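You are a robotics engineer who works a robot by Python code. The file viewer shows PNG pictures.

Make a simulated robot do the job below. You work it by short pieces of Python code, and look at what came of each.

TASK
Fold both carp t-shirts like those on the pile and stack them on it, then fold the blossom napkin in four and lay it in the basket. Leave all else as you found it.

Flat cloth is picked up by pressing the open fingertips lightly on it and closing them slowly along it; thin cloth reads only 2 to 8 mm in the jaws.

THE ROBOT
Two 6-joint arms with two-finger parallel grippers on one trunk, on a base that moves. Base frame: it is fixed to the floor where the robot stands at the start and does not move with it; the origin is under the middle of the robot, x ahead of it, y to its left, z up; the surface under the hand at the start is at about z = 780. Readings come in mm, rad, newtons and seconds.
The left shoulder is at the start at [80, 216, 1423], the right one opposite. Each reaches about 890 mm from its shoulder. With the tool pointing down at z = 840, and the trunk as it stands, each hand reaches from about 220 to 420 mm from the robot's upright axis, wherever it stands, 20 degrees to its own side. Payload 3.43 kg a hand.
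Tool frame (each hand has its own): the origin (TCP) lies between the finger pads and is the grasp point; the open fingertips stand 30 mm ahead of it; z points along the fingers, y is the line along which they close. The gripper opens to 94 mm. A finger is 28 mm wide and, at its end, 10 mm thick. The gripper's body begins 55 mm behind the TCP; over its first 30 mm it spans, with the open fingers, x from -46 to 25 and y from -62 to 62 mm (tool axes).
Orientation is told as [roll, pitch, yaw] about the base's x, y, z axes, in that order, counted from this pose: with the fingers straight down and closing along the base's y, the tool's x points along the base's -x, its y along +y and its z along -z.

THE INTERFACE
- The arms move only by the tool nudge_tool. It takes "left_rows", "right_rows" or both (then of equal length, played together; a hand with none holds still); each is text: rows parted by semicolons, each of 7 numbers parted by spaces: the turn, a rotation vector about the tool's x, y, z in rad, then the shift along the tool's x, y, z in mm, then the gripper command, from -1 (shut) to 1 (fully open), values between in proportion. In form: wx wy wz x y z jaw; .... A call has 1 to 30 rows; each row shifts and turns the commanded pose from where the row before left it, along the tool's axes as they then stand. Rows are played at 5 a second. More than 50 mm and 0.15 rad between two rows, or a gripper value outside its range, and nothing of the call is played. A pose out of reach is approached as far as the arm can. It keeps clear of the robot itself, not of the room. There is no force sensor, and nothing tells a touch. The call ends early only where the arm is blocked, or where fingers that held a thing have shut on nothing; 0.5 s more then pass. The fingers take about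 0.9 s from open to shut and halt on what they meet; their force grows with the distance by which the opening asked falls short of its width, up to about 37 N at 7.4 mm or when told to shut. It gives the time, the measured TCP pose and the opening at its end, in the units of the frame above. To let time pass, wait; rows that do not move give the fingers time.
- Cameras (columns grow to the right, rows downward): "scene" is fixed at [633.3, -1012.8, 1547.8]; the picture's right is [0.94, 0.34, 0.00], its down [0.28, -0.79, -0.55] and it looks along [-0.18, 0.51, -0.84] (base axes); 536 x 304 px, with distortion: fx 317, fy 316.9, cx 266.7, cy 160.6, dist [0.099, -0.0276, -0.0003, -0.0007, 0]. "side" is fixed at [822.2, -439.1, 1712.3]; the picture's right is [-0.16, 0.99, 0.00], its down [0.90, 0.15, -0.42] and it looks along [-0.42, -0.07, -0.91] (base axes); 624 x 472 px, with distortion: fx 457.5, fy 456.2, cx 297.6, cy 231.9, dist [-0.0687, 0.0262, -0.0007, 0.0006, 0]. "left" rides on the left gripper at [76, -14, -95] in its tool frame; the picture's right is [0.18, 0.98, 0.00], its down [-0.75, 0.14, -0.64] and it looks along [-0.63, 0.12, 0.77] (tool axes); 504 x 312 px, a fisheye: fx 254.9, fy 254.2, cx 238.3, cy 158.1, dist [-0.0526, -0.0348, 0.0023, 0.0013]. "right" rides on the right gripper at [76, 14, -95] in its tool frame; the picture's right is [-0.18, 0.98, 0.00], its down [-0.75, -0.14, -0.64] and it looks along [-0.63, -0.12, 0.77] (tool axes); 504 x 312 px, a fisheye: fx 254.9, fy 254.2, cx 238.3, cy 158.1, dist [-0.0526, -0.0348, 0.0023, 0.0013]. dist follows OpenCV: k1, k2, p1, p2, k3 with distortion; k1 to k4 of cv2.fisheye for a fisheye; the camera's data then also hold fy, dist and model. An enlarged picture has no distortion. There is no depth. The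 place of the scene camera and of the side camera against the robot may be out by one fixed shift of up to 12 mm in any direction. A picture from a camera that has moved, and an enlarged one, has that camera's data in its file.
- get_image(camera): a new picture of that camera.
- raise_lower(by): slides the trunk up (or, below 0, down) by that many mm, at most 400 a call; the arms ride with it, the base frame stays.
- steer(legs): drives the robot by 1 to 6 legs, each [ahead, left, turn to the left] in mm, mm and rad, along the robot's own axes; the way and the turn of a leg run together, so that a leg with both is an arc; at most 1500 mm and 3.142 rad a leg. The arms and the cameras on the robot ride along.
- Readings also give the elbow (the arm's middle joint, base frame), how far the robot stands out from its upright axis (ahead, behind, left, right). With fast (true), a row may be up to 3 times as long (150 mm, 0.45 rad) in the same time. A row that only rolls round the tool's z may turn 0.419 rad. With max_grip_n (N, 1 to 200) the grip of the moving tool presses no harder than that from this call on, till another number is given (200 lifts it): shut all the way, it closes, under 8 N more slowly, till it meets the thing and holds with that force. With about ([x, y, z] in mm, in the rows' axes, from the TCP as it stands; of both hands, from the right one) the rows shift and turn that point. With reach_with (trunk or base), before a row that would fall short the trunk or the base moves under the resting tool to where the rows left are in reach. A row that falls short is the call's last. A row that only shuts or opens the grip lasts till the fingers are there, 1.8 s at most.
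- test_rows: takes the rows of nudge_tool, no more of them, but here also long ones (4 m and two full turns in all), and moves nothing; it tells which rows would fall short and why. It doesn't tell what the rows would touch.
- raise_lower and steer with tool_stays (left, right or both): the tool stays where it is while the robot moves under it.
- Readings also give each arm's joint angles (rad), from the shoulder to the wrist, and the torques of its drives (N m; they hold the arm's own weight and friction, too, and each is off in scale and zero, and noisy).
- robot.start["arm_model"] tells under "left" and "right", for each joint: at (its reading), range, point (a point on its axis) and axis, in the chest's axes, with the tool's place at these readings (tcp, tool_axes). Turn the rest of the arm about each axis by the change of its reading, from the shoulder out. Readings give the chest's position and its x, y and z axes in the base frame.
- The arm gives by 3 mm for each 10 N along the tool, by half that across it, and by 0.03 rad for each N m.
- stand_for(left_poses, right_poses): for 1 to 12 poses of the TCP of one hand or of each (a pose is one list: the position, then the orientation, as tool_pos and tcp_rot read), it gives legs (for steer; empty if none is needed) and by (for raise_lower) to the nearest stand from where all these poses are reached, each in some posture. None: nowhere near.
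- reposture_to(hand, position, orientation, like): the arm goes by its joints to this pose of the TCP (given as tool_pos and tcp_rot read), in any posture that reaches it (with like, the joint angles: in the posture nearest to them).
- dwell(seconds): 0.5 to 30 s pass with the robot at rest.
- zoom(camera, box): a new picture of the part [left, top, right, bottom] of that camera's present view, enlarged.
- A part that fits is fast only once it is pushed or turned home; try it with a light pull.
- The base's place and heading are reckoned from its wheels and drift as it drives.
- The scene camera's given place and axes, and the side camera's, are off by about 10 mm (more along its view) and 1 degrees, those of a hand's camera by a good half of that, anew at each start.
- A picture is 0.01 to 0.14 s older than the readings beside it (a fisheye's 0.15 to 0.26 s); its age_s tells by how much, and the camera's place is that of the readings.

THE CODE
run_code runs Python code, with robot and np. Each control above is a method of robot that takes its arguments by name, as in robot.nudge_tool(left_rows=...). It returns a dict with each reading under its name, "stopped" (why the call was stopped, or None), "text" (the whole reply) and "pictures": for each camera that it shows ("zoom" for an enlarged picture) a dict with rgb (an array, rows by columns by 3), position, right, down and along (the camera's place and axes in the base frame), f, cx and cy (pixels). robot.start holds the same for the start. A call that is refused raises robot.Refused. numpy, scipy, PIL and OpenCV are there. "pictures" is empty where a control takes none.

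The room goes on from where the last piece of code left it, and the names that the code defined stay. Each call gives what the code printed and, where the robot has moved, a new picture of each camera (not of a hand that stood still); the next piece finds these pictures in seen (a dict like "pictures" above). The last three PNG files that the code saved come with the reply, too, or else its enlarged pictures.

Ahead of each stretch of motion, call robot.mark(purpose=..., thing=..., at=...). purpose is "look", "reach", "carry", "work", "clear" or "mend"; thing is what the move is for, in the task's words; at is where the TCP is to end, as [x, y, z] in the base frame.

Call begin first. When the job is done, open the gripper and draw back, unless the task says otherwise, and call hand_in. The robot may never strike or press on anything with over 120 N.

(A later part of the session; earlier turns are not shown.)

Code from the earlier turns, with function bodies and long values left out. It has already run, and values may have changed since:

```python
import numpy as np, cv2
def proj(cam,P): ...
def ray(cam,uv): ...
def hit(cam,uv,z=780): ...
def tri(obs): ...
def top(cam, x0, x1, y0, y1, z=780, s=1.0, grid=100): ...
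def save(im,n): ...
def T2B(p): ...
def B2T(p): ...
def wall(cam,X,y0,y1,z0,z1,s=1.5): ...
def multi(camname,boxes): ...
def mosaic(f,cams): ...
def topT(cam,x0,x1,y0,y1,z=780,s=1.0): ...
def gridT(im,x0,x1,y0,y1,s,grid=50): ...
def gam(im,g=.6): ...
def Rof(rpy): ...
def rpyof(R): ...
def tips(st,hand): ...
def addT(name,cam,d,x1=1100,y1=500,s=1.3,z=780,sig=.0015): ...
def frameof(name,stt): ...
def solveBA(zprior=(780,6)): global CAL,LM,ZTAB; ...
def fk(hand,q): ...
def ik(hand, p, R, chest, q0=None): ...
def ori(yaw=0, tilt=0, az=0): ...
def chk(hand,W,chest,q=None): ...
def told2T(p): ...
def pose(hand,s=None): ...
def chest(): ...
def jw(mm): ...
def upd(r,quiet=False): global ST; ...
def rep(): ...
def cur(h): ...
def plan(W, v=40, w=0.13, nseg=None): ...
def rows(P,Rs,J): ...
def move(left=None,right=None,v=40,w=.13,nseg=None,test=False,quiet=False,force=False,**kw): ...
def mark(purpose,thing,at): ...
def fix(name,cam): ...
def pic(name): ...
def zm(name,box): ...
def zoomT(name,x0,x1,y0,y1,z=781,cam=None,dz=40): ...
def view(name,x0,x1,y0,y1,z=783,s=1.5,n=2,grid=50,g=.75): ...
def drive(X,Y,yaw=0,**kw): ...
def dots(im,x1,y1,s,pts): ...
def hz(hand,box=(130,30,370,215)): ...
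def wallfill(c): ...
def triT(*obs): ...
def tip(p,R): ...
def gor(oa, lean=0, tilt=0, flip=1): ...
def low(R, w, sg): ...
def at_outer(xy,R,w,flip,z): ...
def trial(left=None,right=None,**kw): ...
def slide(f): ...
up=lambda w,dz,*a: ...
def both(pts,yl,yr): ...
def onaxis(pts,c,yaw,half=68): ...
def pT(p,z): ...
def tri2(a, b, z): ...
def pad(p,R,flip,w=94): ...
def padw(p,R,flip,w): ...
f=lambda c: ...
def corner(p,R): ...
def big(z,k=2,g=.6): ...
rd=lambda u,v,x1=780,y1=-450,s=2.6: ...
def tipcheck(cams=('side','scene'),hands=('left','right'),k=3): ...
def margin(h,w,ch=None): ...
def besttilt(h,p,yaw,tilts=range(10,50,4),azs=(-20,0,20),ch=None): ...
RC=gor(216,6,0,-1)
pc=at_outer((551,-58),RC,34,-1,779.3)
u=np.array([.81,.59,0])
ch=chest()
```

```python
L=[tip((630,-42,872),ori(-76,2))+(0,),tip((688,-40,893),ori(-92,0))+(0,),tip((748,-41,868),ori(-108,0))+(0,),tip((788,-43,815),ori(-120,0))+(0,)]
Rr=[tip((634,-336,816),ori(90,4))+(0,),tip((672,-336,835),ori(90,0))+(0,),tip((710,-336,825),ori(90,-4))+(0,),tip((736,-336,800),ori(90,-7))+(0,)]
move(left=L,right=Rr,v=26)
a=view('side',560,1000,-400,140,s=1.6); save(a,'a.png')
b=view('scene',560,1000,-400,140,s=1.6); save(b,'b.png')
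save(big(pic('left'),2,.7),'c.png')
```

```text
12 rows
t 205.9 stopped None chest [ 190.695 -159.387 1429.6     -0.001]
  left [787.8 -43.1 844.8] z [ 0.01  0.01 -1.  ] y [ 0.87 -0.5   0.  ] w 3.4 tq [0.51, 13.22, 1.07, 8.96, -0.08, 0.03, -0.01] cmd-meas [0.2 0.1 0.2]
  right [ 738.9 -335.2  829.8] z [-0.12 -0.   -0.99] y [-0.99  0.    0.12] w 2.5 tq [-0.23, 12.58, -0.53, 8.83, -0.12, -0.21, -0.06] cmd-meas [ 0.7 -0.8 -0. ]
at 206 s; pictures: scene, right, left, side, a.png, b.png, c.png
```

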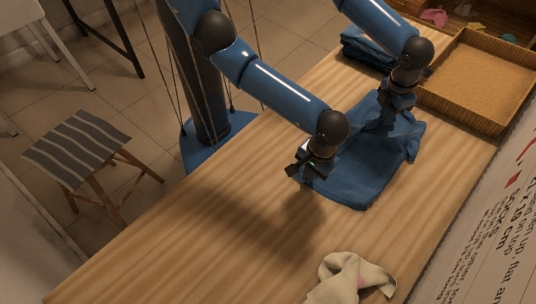

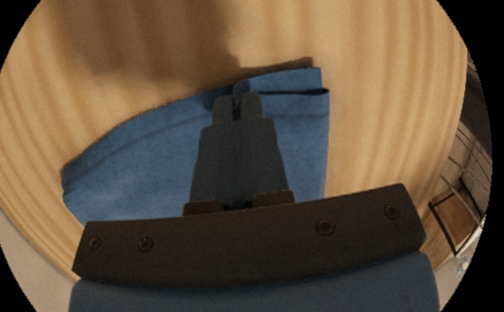

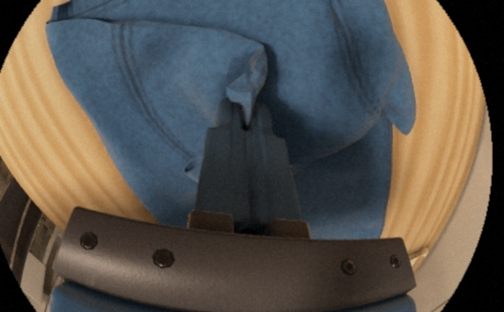

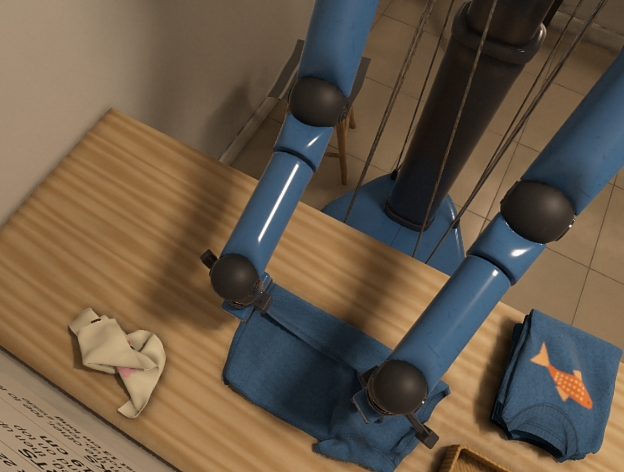

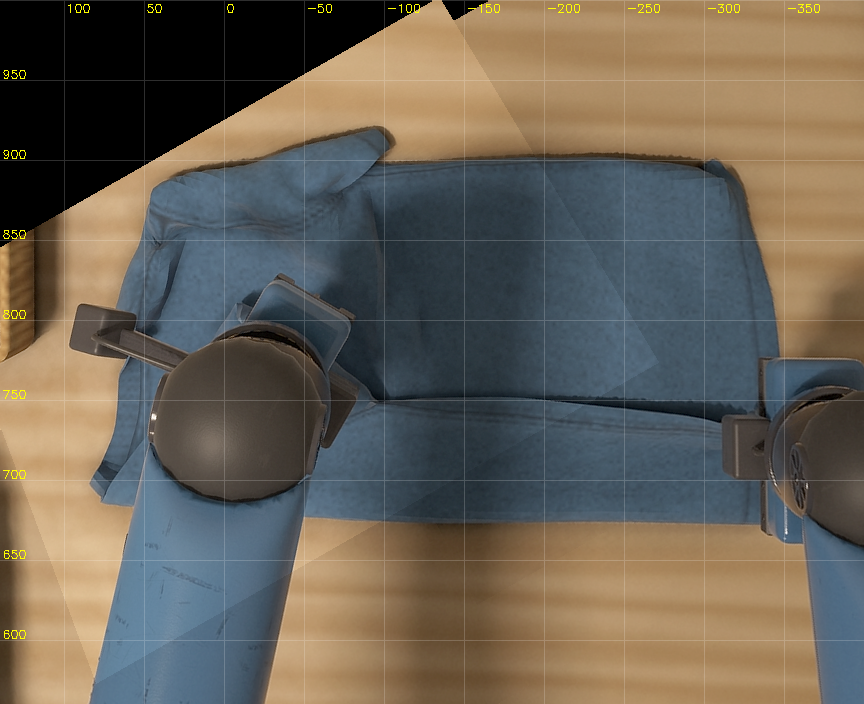

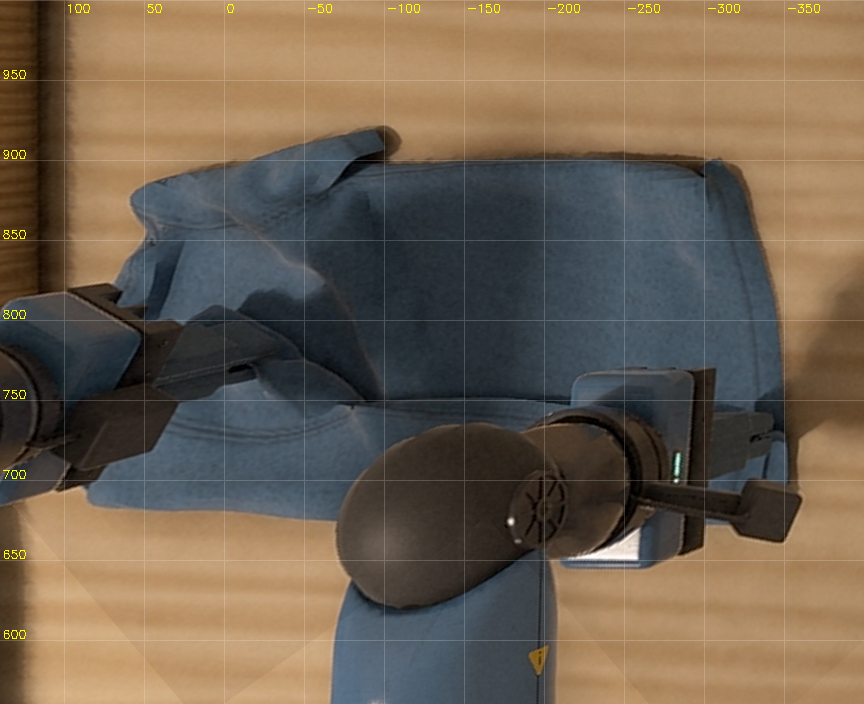

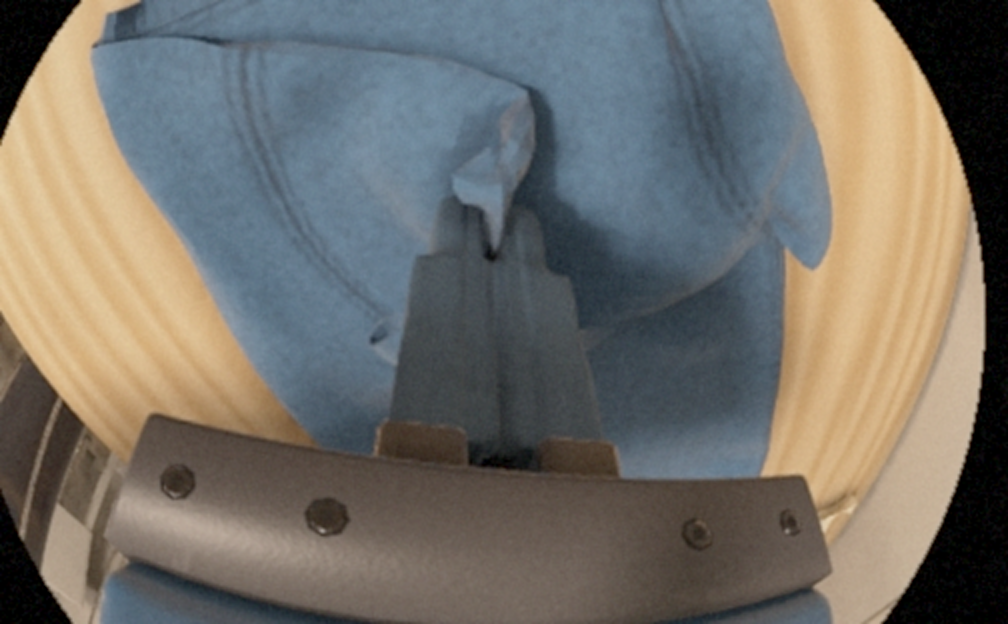

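```python
save(view('left',650,900,-110,120,z=788,s=3.5,n=2,grid=20),'a.png')
save(view('right',650,800,-380,-280,z=786,s=4,n=1,grid=20),'b.png')
z=zoomT('scene',660,860,-110,100); save(big(z,2),'c.png')
```

```text
at 206 s; pictures: a.png, b.png, c.png
```

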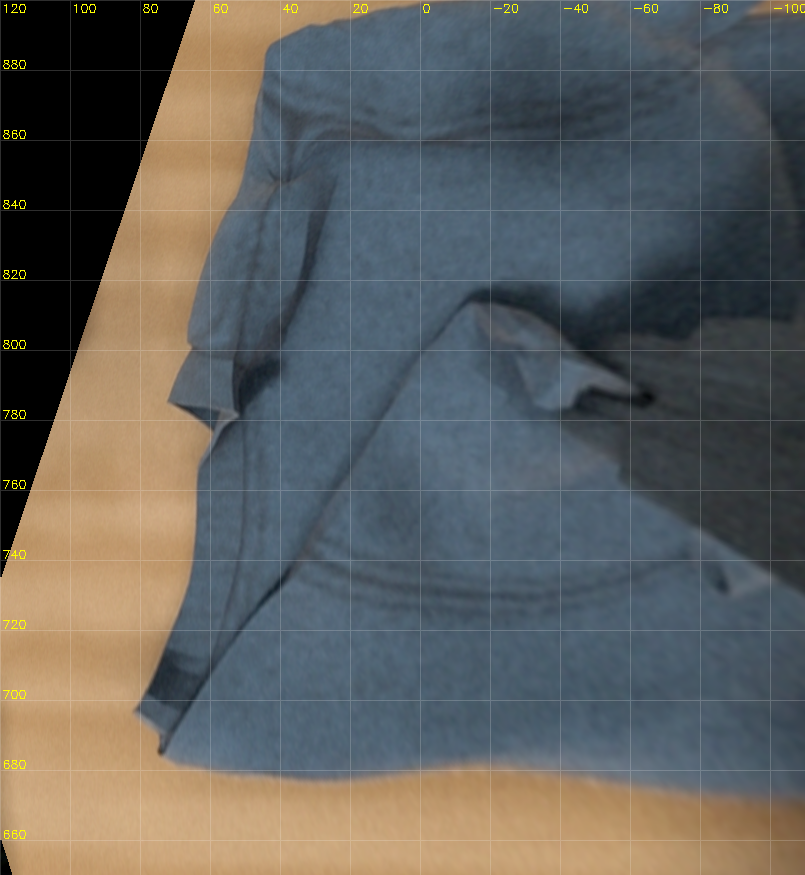

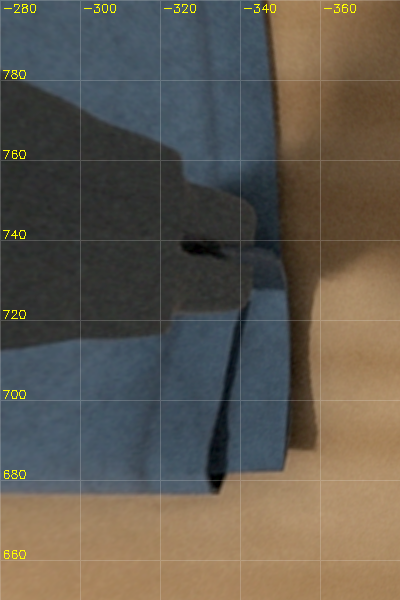

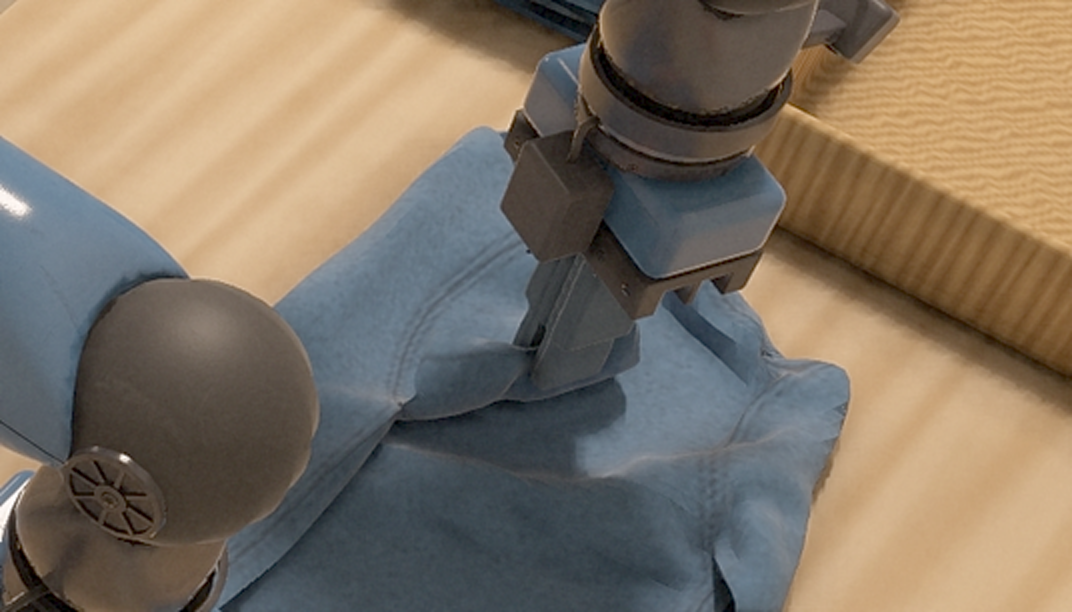

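```python
mark('work','carp t-shirt',(812,-46,833))
move(left=[tip((812,-46,804),ori(-122,3))+(0,)],right=[tip((741,-336,791),ori(90,-10))+(0,)],nseg=[2],quiet=True)
mark('clear','carp t-shirt',(832,-54,845))
move(left=[tip((814,-47,803),ori(-122,4))+(14,),tip((836,-56,806),ori(-122,11))+(18,)],right=[tip((742,-336,791),ori(90,-10))+(14,),tip((762,-336,792),ori(90,-8))+(18,)],nseg=[2,2],quiet=True)
RL=gor(180,8,0,-1); RR=gor(180,8,0,1)
mark('reach','carp t-shirt',(688,54,852))
move(left=[tip((815,-40,850),ori(-116,9))+(26,),((690,54,856),RL,36)],right=[tip((750,-334,826),ori(90,-3))+(26,),((686,-326,852),RR,36)],v=36)
a=view('side',560,1000,-400,140,s=1.6); save(a,'a.png')
save(view('left',650,900,-110,120,z=788,s=3.2,n=2,grid=20),'b.png')
save(view('right',640,800,-380,-280,z=786,s=4,n=1,grid=20),'c.png')
```

```text
7 rows
t 212.0 stopped None chest [ 191.935 -159.57  1429.6     -0.001]
  left [689.4  53.9 855.2] z [ 0.15 -0.   -0.99] y [0.99 0.   0.15] w 36.0 tq [0.42, 8.23, 0.86, 8.91, -0.08, 0.18, -0.03] cmd-meas [0.6 0.1 0.8]
  right [ 685.7 -326.3  852.1] z [ 0.14  0.   -0.99] y [-0.99  0.   -0.14] w 35.6 tq [0.1, 8.94, -0.61, 8.69, -0.12, 0.18, -0.09] cmd-meas [ 0.3  0.3 -0.1]
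at 212 s; pictures: scene, right, left, side, a.png, b.png, c.png
```

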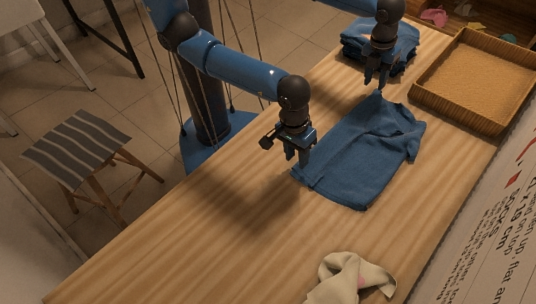

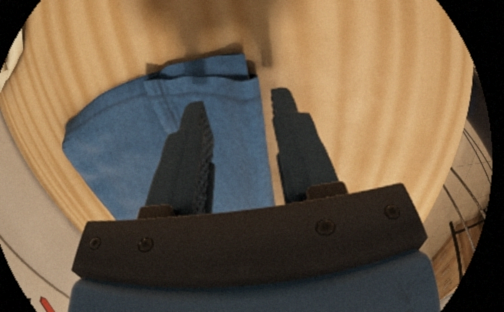

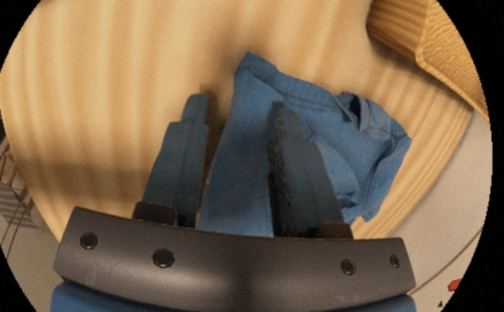

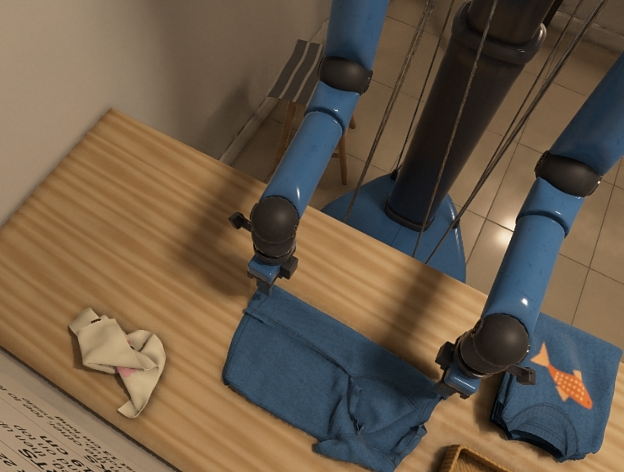

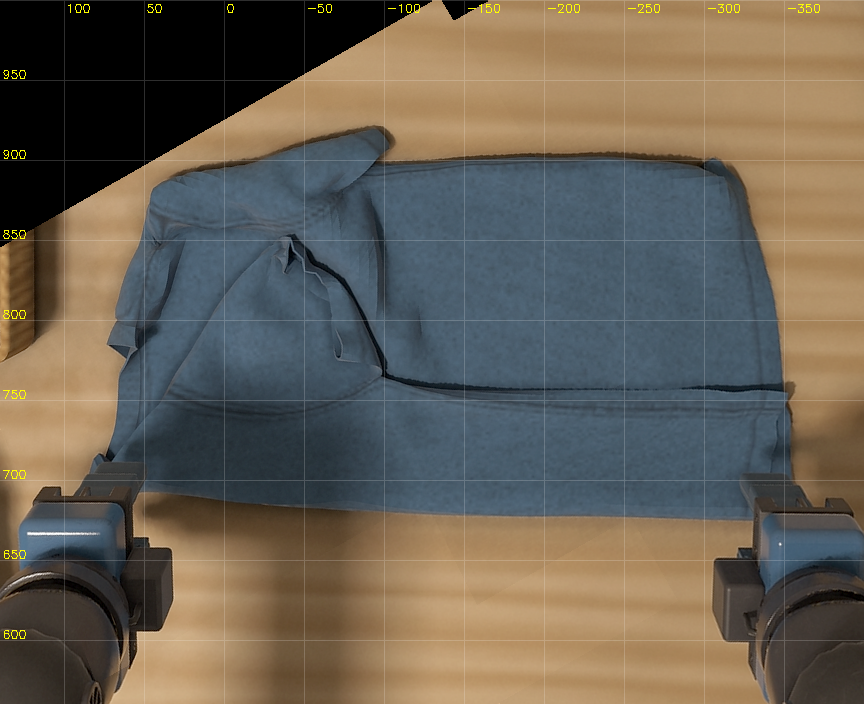

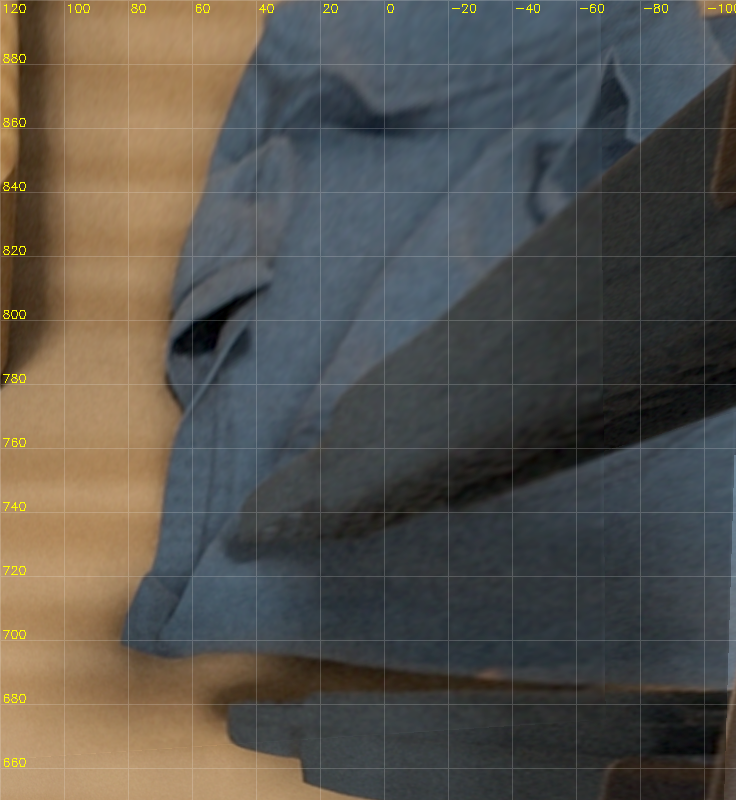

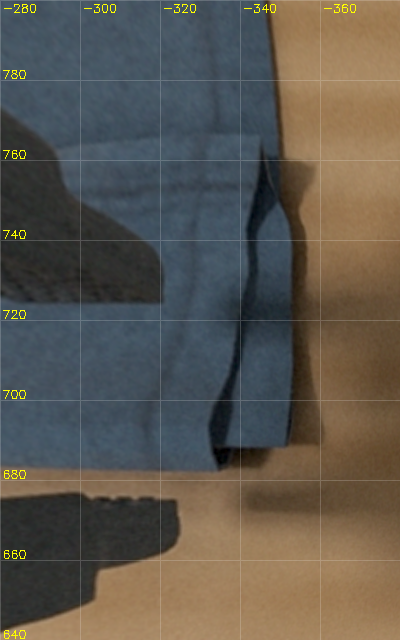

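```python
z1=zoomT('scene',670,770,-360,-320); save(big(z1,2),'a.png')
z2=zm('right',(140,30,280,130)); save(big(z2,1.6),'b.png')
z3=zm('left',(190,30,400,190)); save(big(z3,1.8),'c.png')
```

```text
at 212 s; pictures: a.png, b.png, c.png
```

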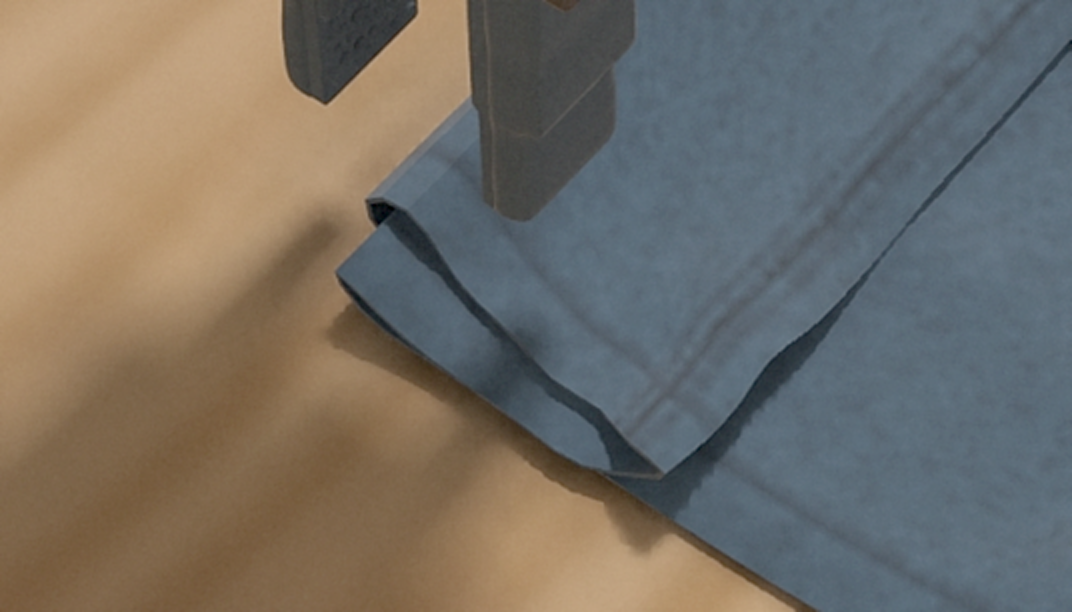

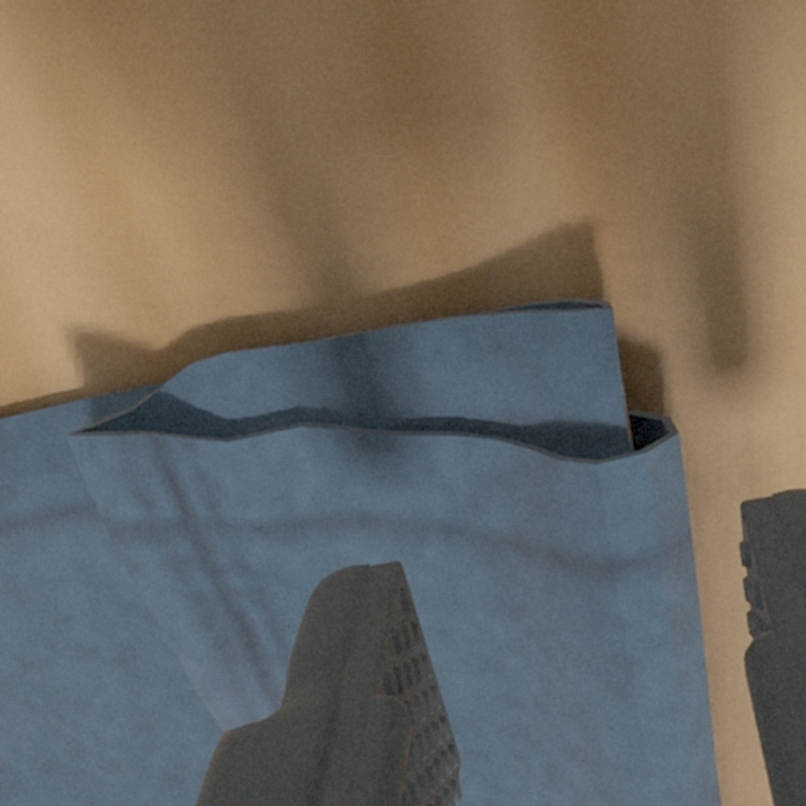

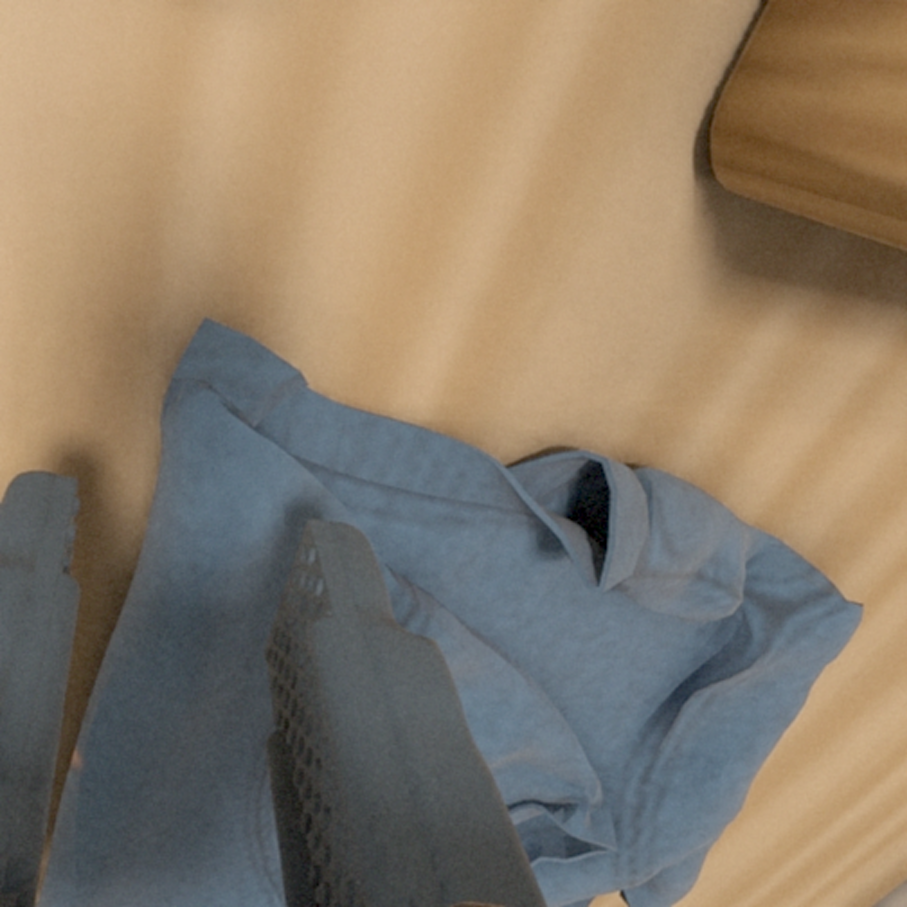

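```python
RL=gor(180,1,0,-1); pl=at_outer((692,44),RL,30,-1,787); pr=at_outer((677,-320),RR,36,1,779.5); print(pl,pr)
mark('reach','carp t-shirt',pl)
move(left=[(pl,RL,30)],right=[(pr,RR,36)],v=14)
mark('work','carp t-shirt',(730,44,850))
move(left=[(pl+[13,0,0],RL,0)]*2,right=[(pr+[16,0,1.5],RR,0)]*2,nseg=[5,1])
move(left=[tip((728,45,815),ori(-90,6))+(0,)],right=[tip((722,-320,812),ori(90,10))+(0,)],v=16)
save(hz('left',(100,10,400,240)),'c.png');save(hz('right',(100,10,400,240)),'d.png')
z=zoomT('scene',660,860,-60,100); save(big(z,2),'e.png')
```

```text
[706.474  44.    817.397] [ 690.65  -320.     812.827]
4 rows
t 213.3 stopped None chest [ 191.396 -159.555 1429.6     -0.001]
  left [706.4  43.9 816.8] z [ 0.02  0.01 -1.  ] y [1.   0.   0.02] w 29.8 tq [1.1, 9.3, 1.17, 8.98, 0.0, 0.23, -0.04] cmd-meas [0.1 0.1 0.6]
  right [ 690.  -320.6  813.6] z [ 0.14 -0.   -0.99] y [-0.99  0.   -0.14] w 35.6 tq [-0.37, 8.45, -0.48, 8.64, -0.08, 0.51, -0.06] cmd-meas [ 0.7  0.6 -0.8]
6 rows
t 219.9 stopped None chest [ 190.952 -159.505 1429.6     -0.001]
  left [718.5  44.1 817.2] z [ 0.02  0.   -1.  ] y [1.   0.   0.02] w 6.5 tq [1.01, 9.88, 1.17, 8.07, -0.14, 0.24, -0.01] cmd-meas [ 1.  -0.1  0.2]
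  right [ 705.2 -320.1  814.8] z [ 0.14  0.   -0.99] y [-0.99 -0.   -0.14] w 4.0 tq [-0.49, 9.39, -0.54, 8.35, -0.14, 0.31, -0.06] cmd-meas [ 1.4  0.1 -0.5]
2 rows
t 220.9 stopped None chest [ 191.737 -159.323 1429.6     -0.001]
  left [724.7  44.8 844.1] z [ 0.11  0.01 -0.99] y [0.99 0.   0.11] w 6.2 tq [1.36, 10.17, 0.97, 8.75, -0.02, 0.19, -0.02] cmd-meas [0.1 0.2 0.7]
  right [ 716.3 -319.7  841.7] z [ 0.17 -0.   -0.99] y [-0.99 -0.   -0.17] w 4.0 tq [-0.04, 10.29, -0.64, 8.71, -0.13, 0.57, -0.06] cmd-meas [ 0.5 -0.3 -0.2]
at 221 s; pictures: scene, right, left, side, c.png, d.png, e.png
```

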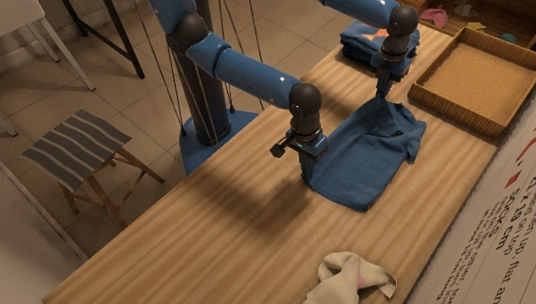

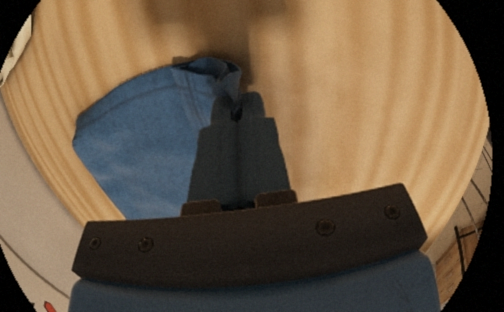

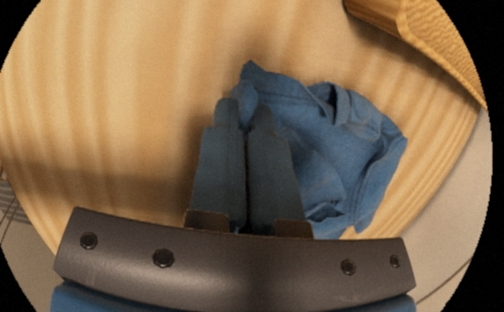

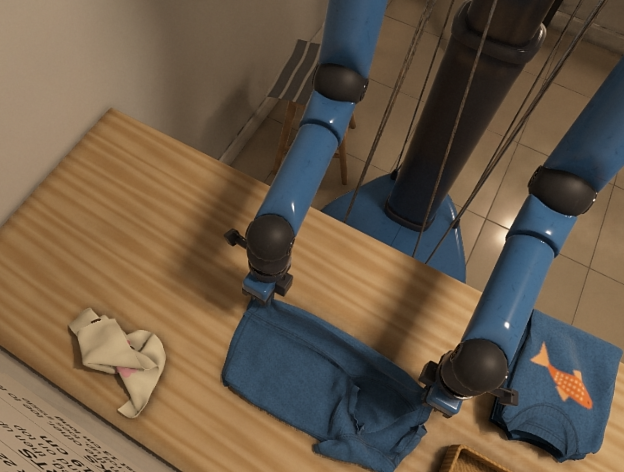

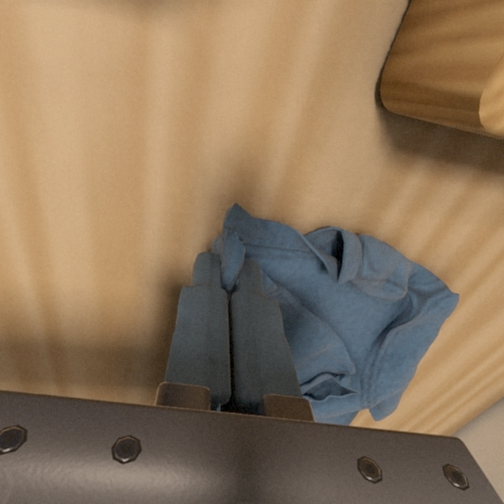

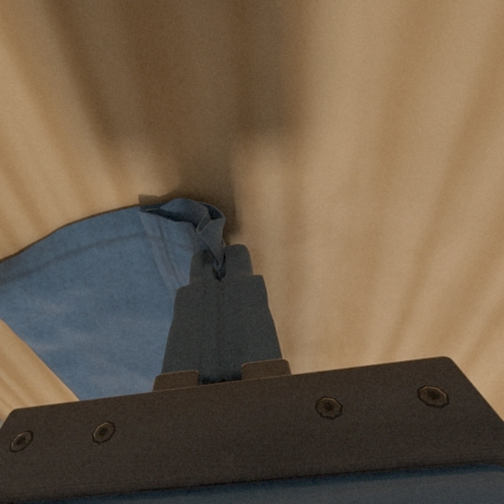

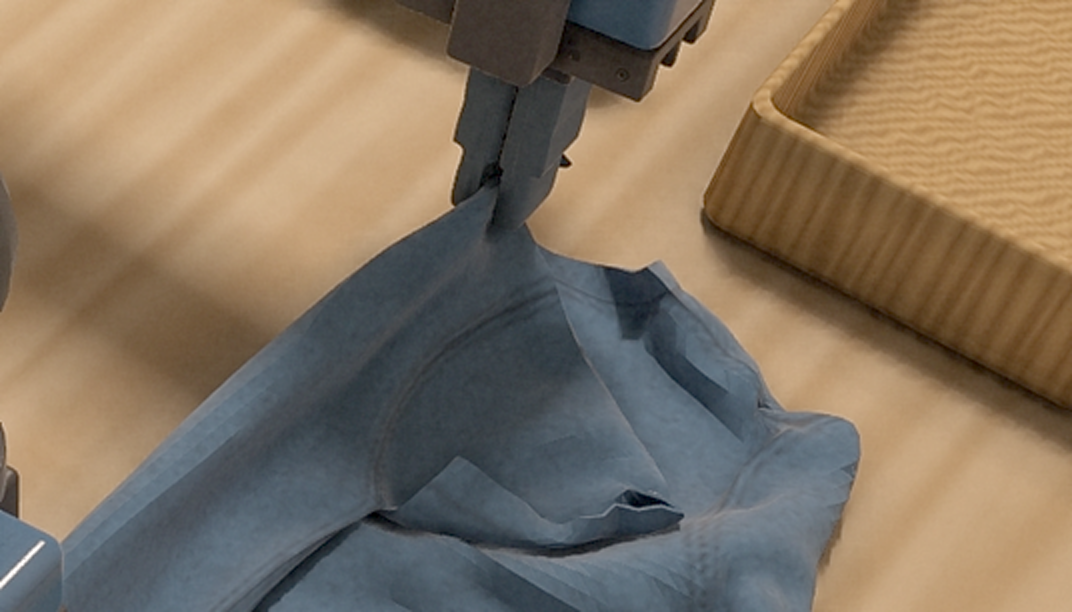

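```python
mark('carry','carp t-shirt',(950,43,1175))
W=both([(775,900,18),(830,1030,30),(885,1120,38),(970,1152,44)],44,-323)
move(**W,v=[34,40,38,26])
robot.dwell(seconds=.6)
z1=zoomT('scene',900,1030,-360,100,z=800,dz=380); save(big(z1,2),'a.png')
save(big(pic('left'),2,.7),'b.png'); save(big(pic('right'),2,.7),'c.png')
```

```text
14 rows
t 224.5 stopped None chest [ 191.233 -159.402 1429.6     -0.001]
  left [ 947.2   43.5 1173.8] z [ 0.7   0.   -0.72] y [0.72 0.   0.7 ] w 5.9 tq [1.14, 14.95, 0.89, 9.58, -0.1, 0.93, 0.0] cmd-meas [ 2.   0.5 -0.2]
  right [ 948.7 -322.6 1173.3] z [ 0.69  0.   -0.72] y [-0.72 -0.01 -0.69] w 3.7 tq [-0.31, 16.7, -0.27, 9.59, -0.21, 1.37, -0.07] cmd-meas [ 0.5 -0.4  0.3]
at 228 s; pictures: scene, right, left, side, a.png, b.png, c.png
```

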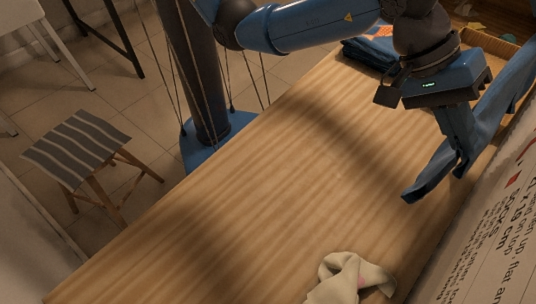

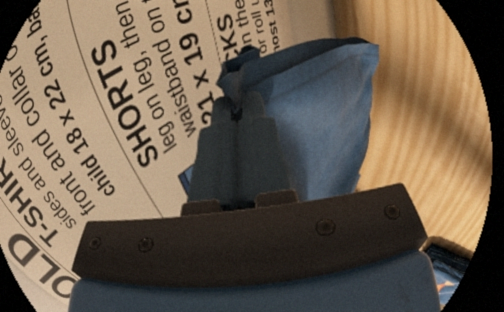

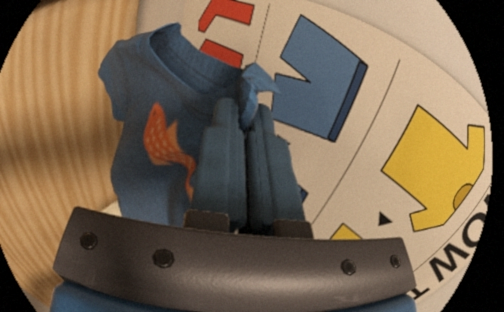

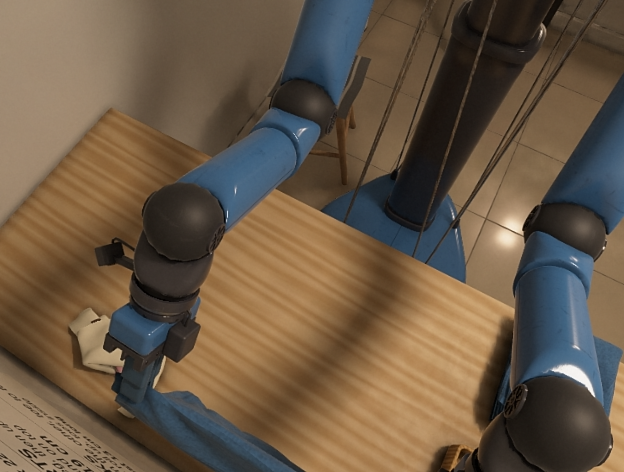

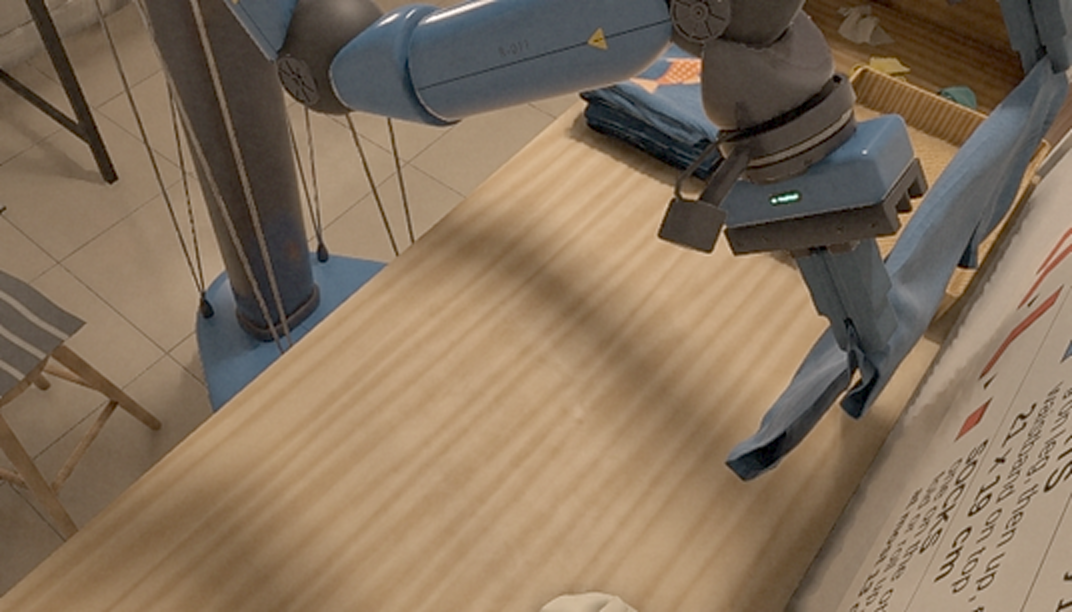

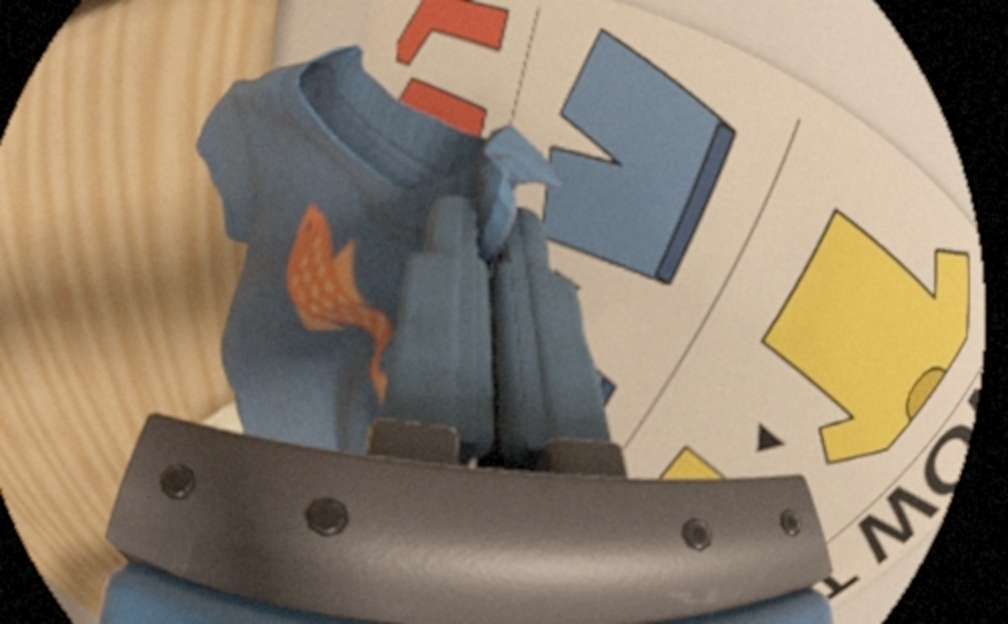

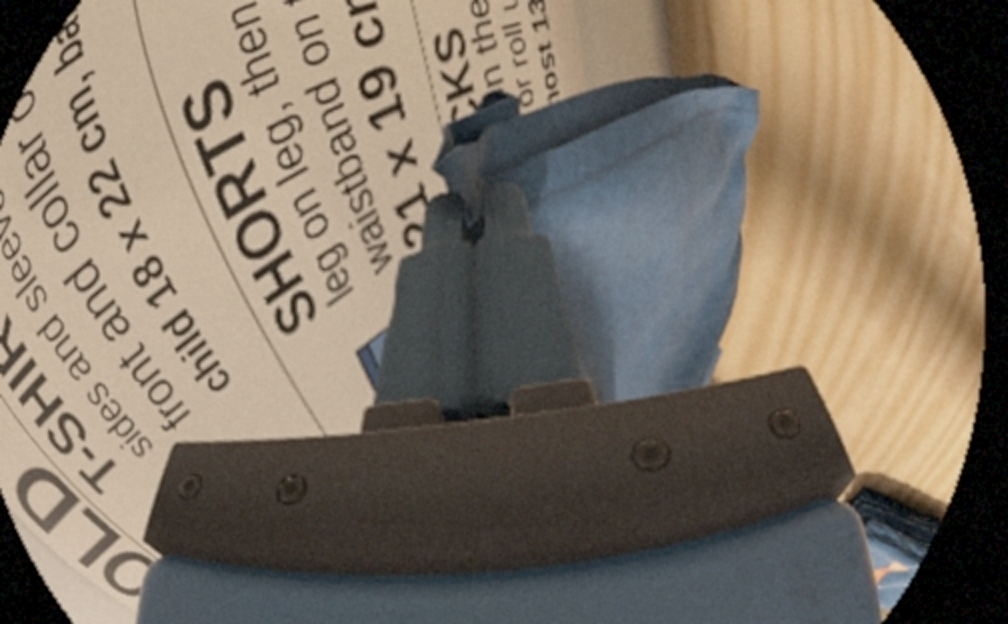

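```python
def planeX(cam,X,y0,y1,z0,z1,s=2):
    ys=y1-np.arange(int((y1-y0)*s))/s; zs=z1-np.arange(int((z1-z0)*s))/s
    YY,ZZ=np.meshgrid(ys,zs); P=T2B(np.stack([np.full(YY.size,X),YY.ravel(),ZZ.ravel()],1))
    uv=proj(cam,P).astype(np.float32).reshape(*YY.shape,2)
    im=gam(cv2.remap(cam['rgb'],uv[...,0],uv[...,1],cv2.INTER_CUBIC),.6).copy()
    for y in range(int(np.ceil(y0/50))*50,int(y1),50):
        c=int((y1-y)*s); cv2.line(im,(c,0),(c,im.shape[0]),(200,200,200),1); cv2.putText(im,str(y),(c+2,12),0,.4,(255,255,0),1)
    for z in range(int(np.ceil(z0/50))*50,int(z1),50):
        c=int((z1-z)*s); cv2.line(im,(0,c),(im.shape[1],c),(200,200,200),1); cv2.putText(im,str(z),(2,c-2),0,.4,(255,255,0),1)
    return im
zl=zm('left',(80,10,260,220)); save(big(zl,1.8),'a.png')
save(planeX(zl,970,-250,140,780,1180),'b.png')
```

```text
at 232 s; pictures: a.png, b.png
```

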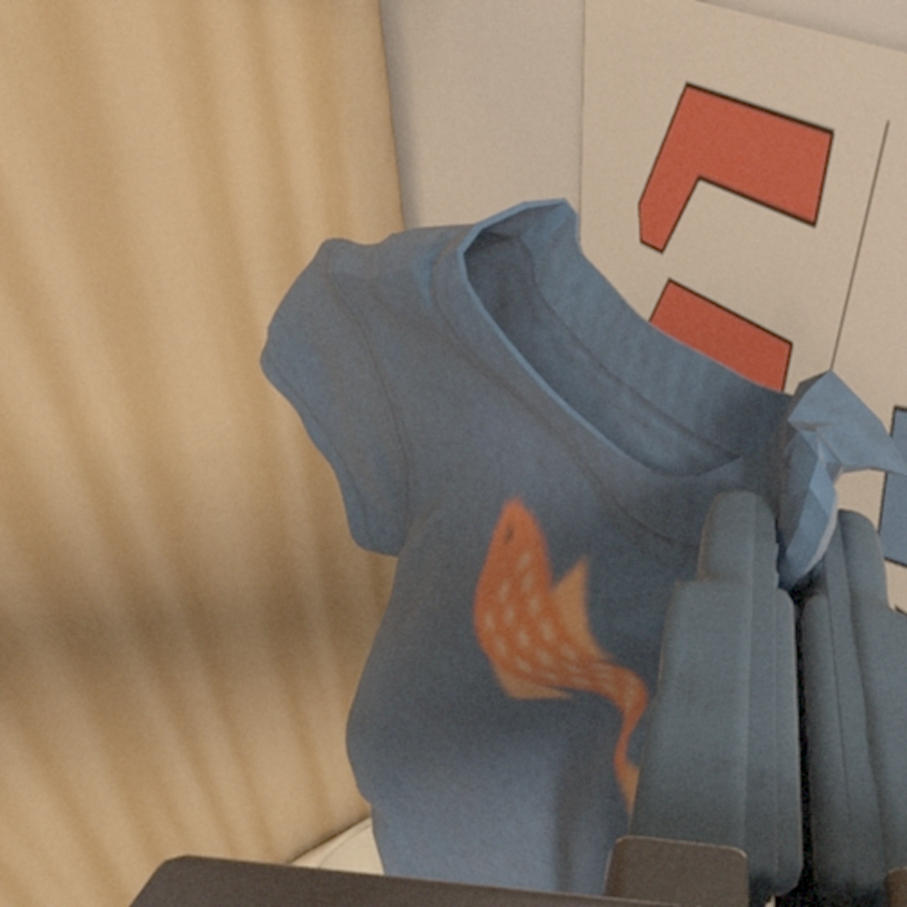

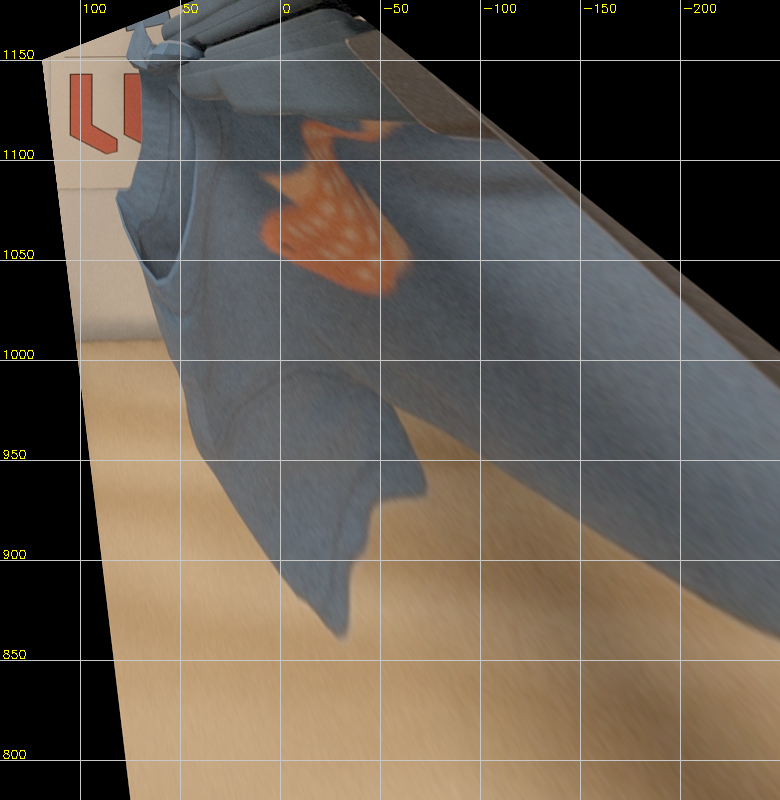

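```python
pts=[(945,1122,42,40),(870,1052,36,34),(780,965,32,28),(690,878,32,25),(630,818,35,24),(600,794,38,24)]
L=[tip((x,y,z),ori(-90,t)) for x,z,t,y in pts]; Rr=[tip((x,y-368,z),ori(90,t)) for x,z,t,y in pts]
mark('carry','carp t-shirt',(582,24,818))
move(left=L,right=Rr,v=[20,32,34,32,26,16])
a=view('side',520,1020,-420,140,s=1.6); save(a,'a.png')
b=view('scene',520,1020,-420,140,s=1.6); save(b,'b.png')
save(big(pic('left'),2,.7),'c.png')
```

```text
21 rows
t 236.4 stopped None chest [ 191.421 -159.333 1429.6     -0.001]
  left [580.2  23.3 816. ] z [ 0.62  0.   -0.79] y [0.79 0.   0.62] w 5.9 tq [0.77, 1.45, 1.15, 9.33, -0.07, 0.59, -0.04] cmd-meas [1.4 0.7 1.6]
  right [ 580.8 -344.2  817.2] z [ 0.61  0.   -0.79] y [-0.79 -0.   -0.61] w 3.7 tq [-0.03, 0.89, -0.39, 9.22, -0.23, 1.03, -0.07] cmd-meas [0.7 0.2 0.4]
at 236 s; pictures: scene, right, left, side, a.png, b.png, c.png
```

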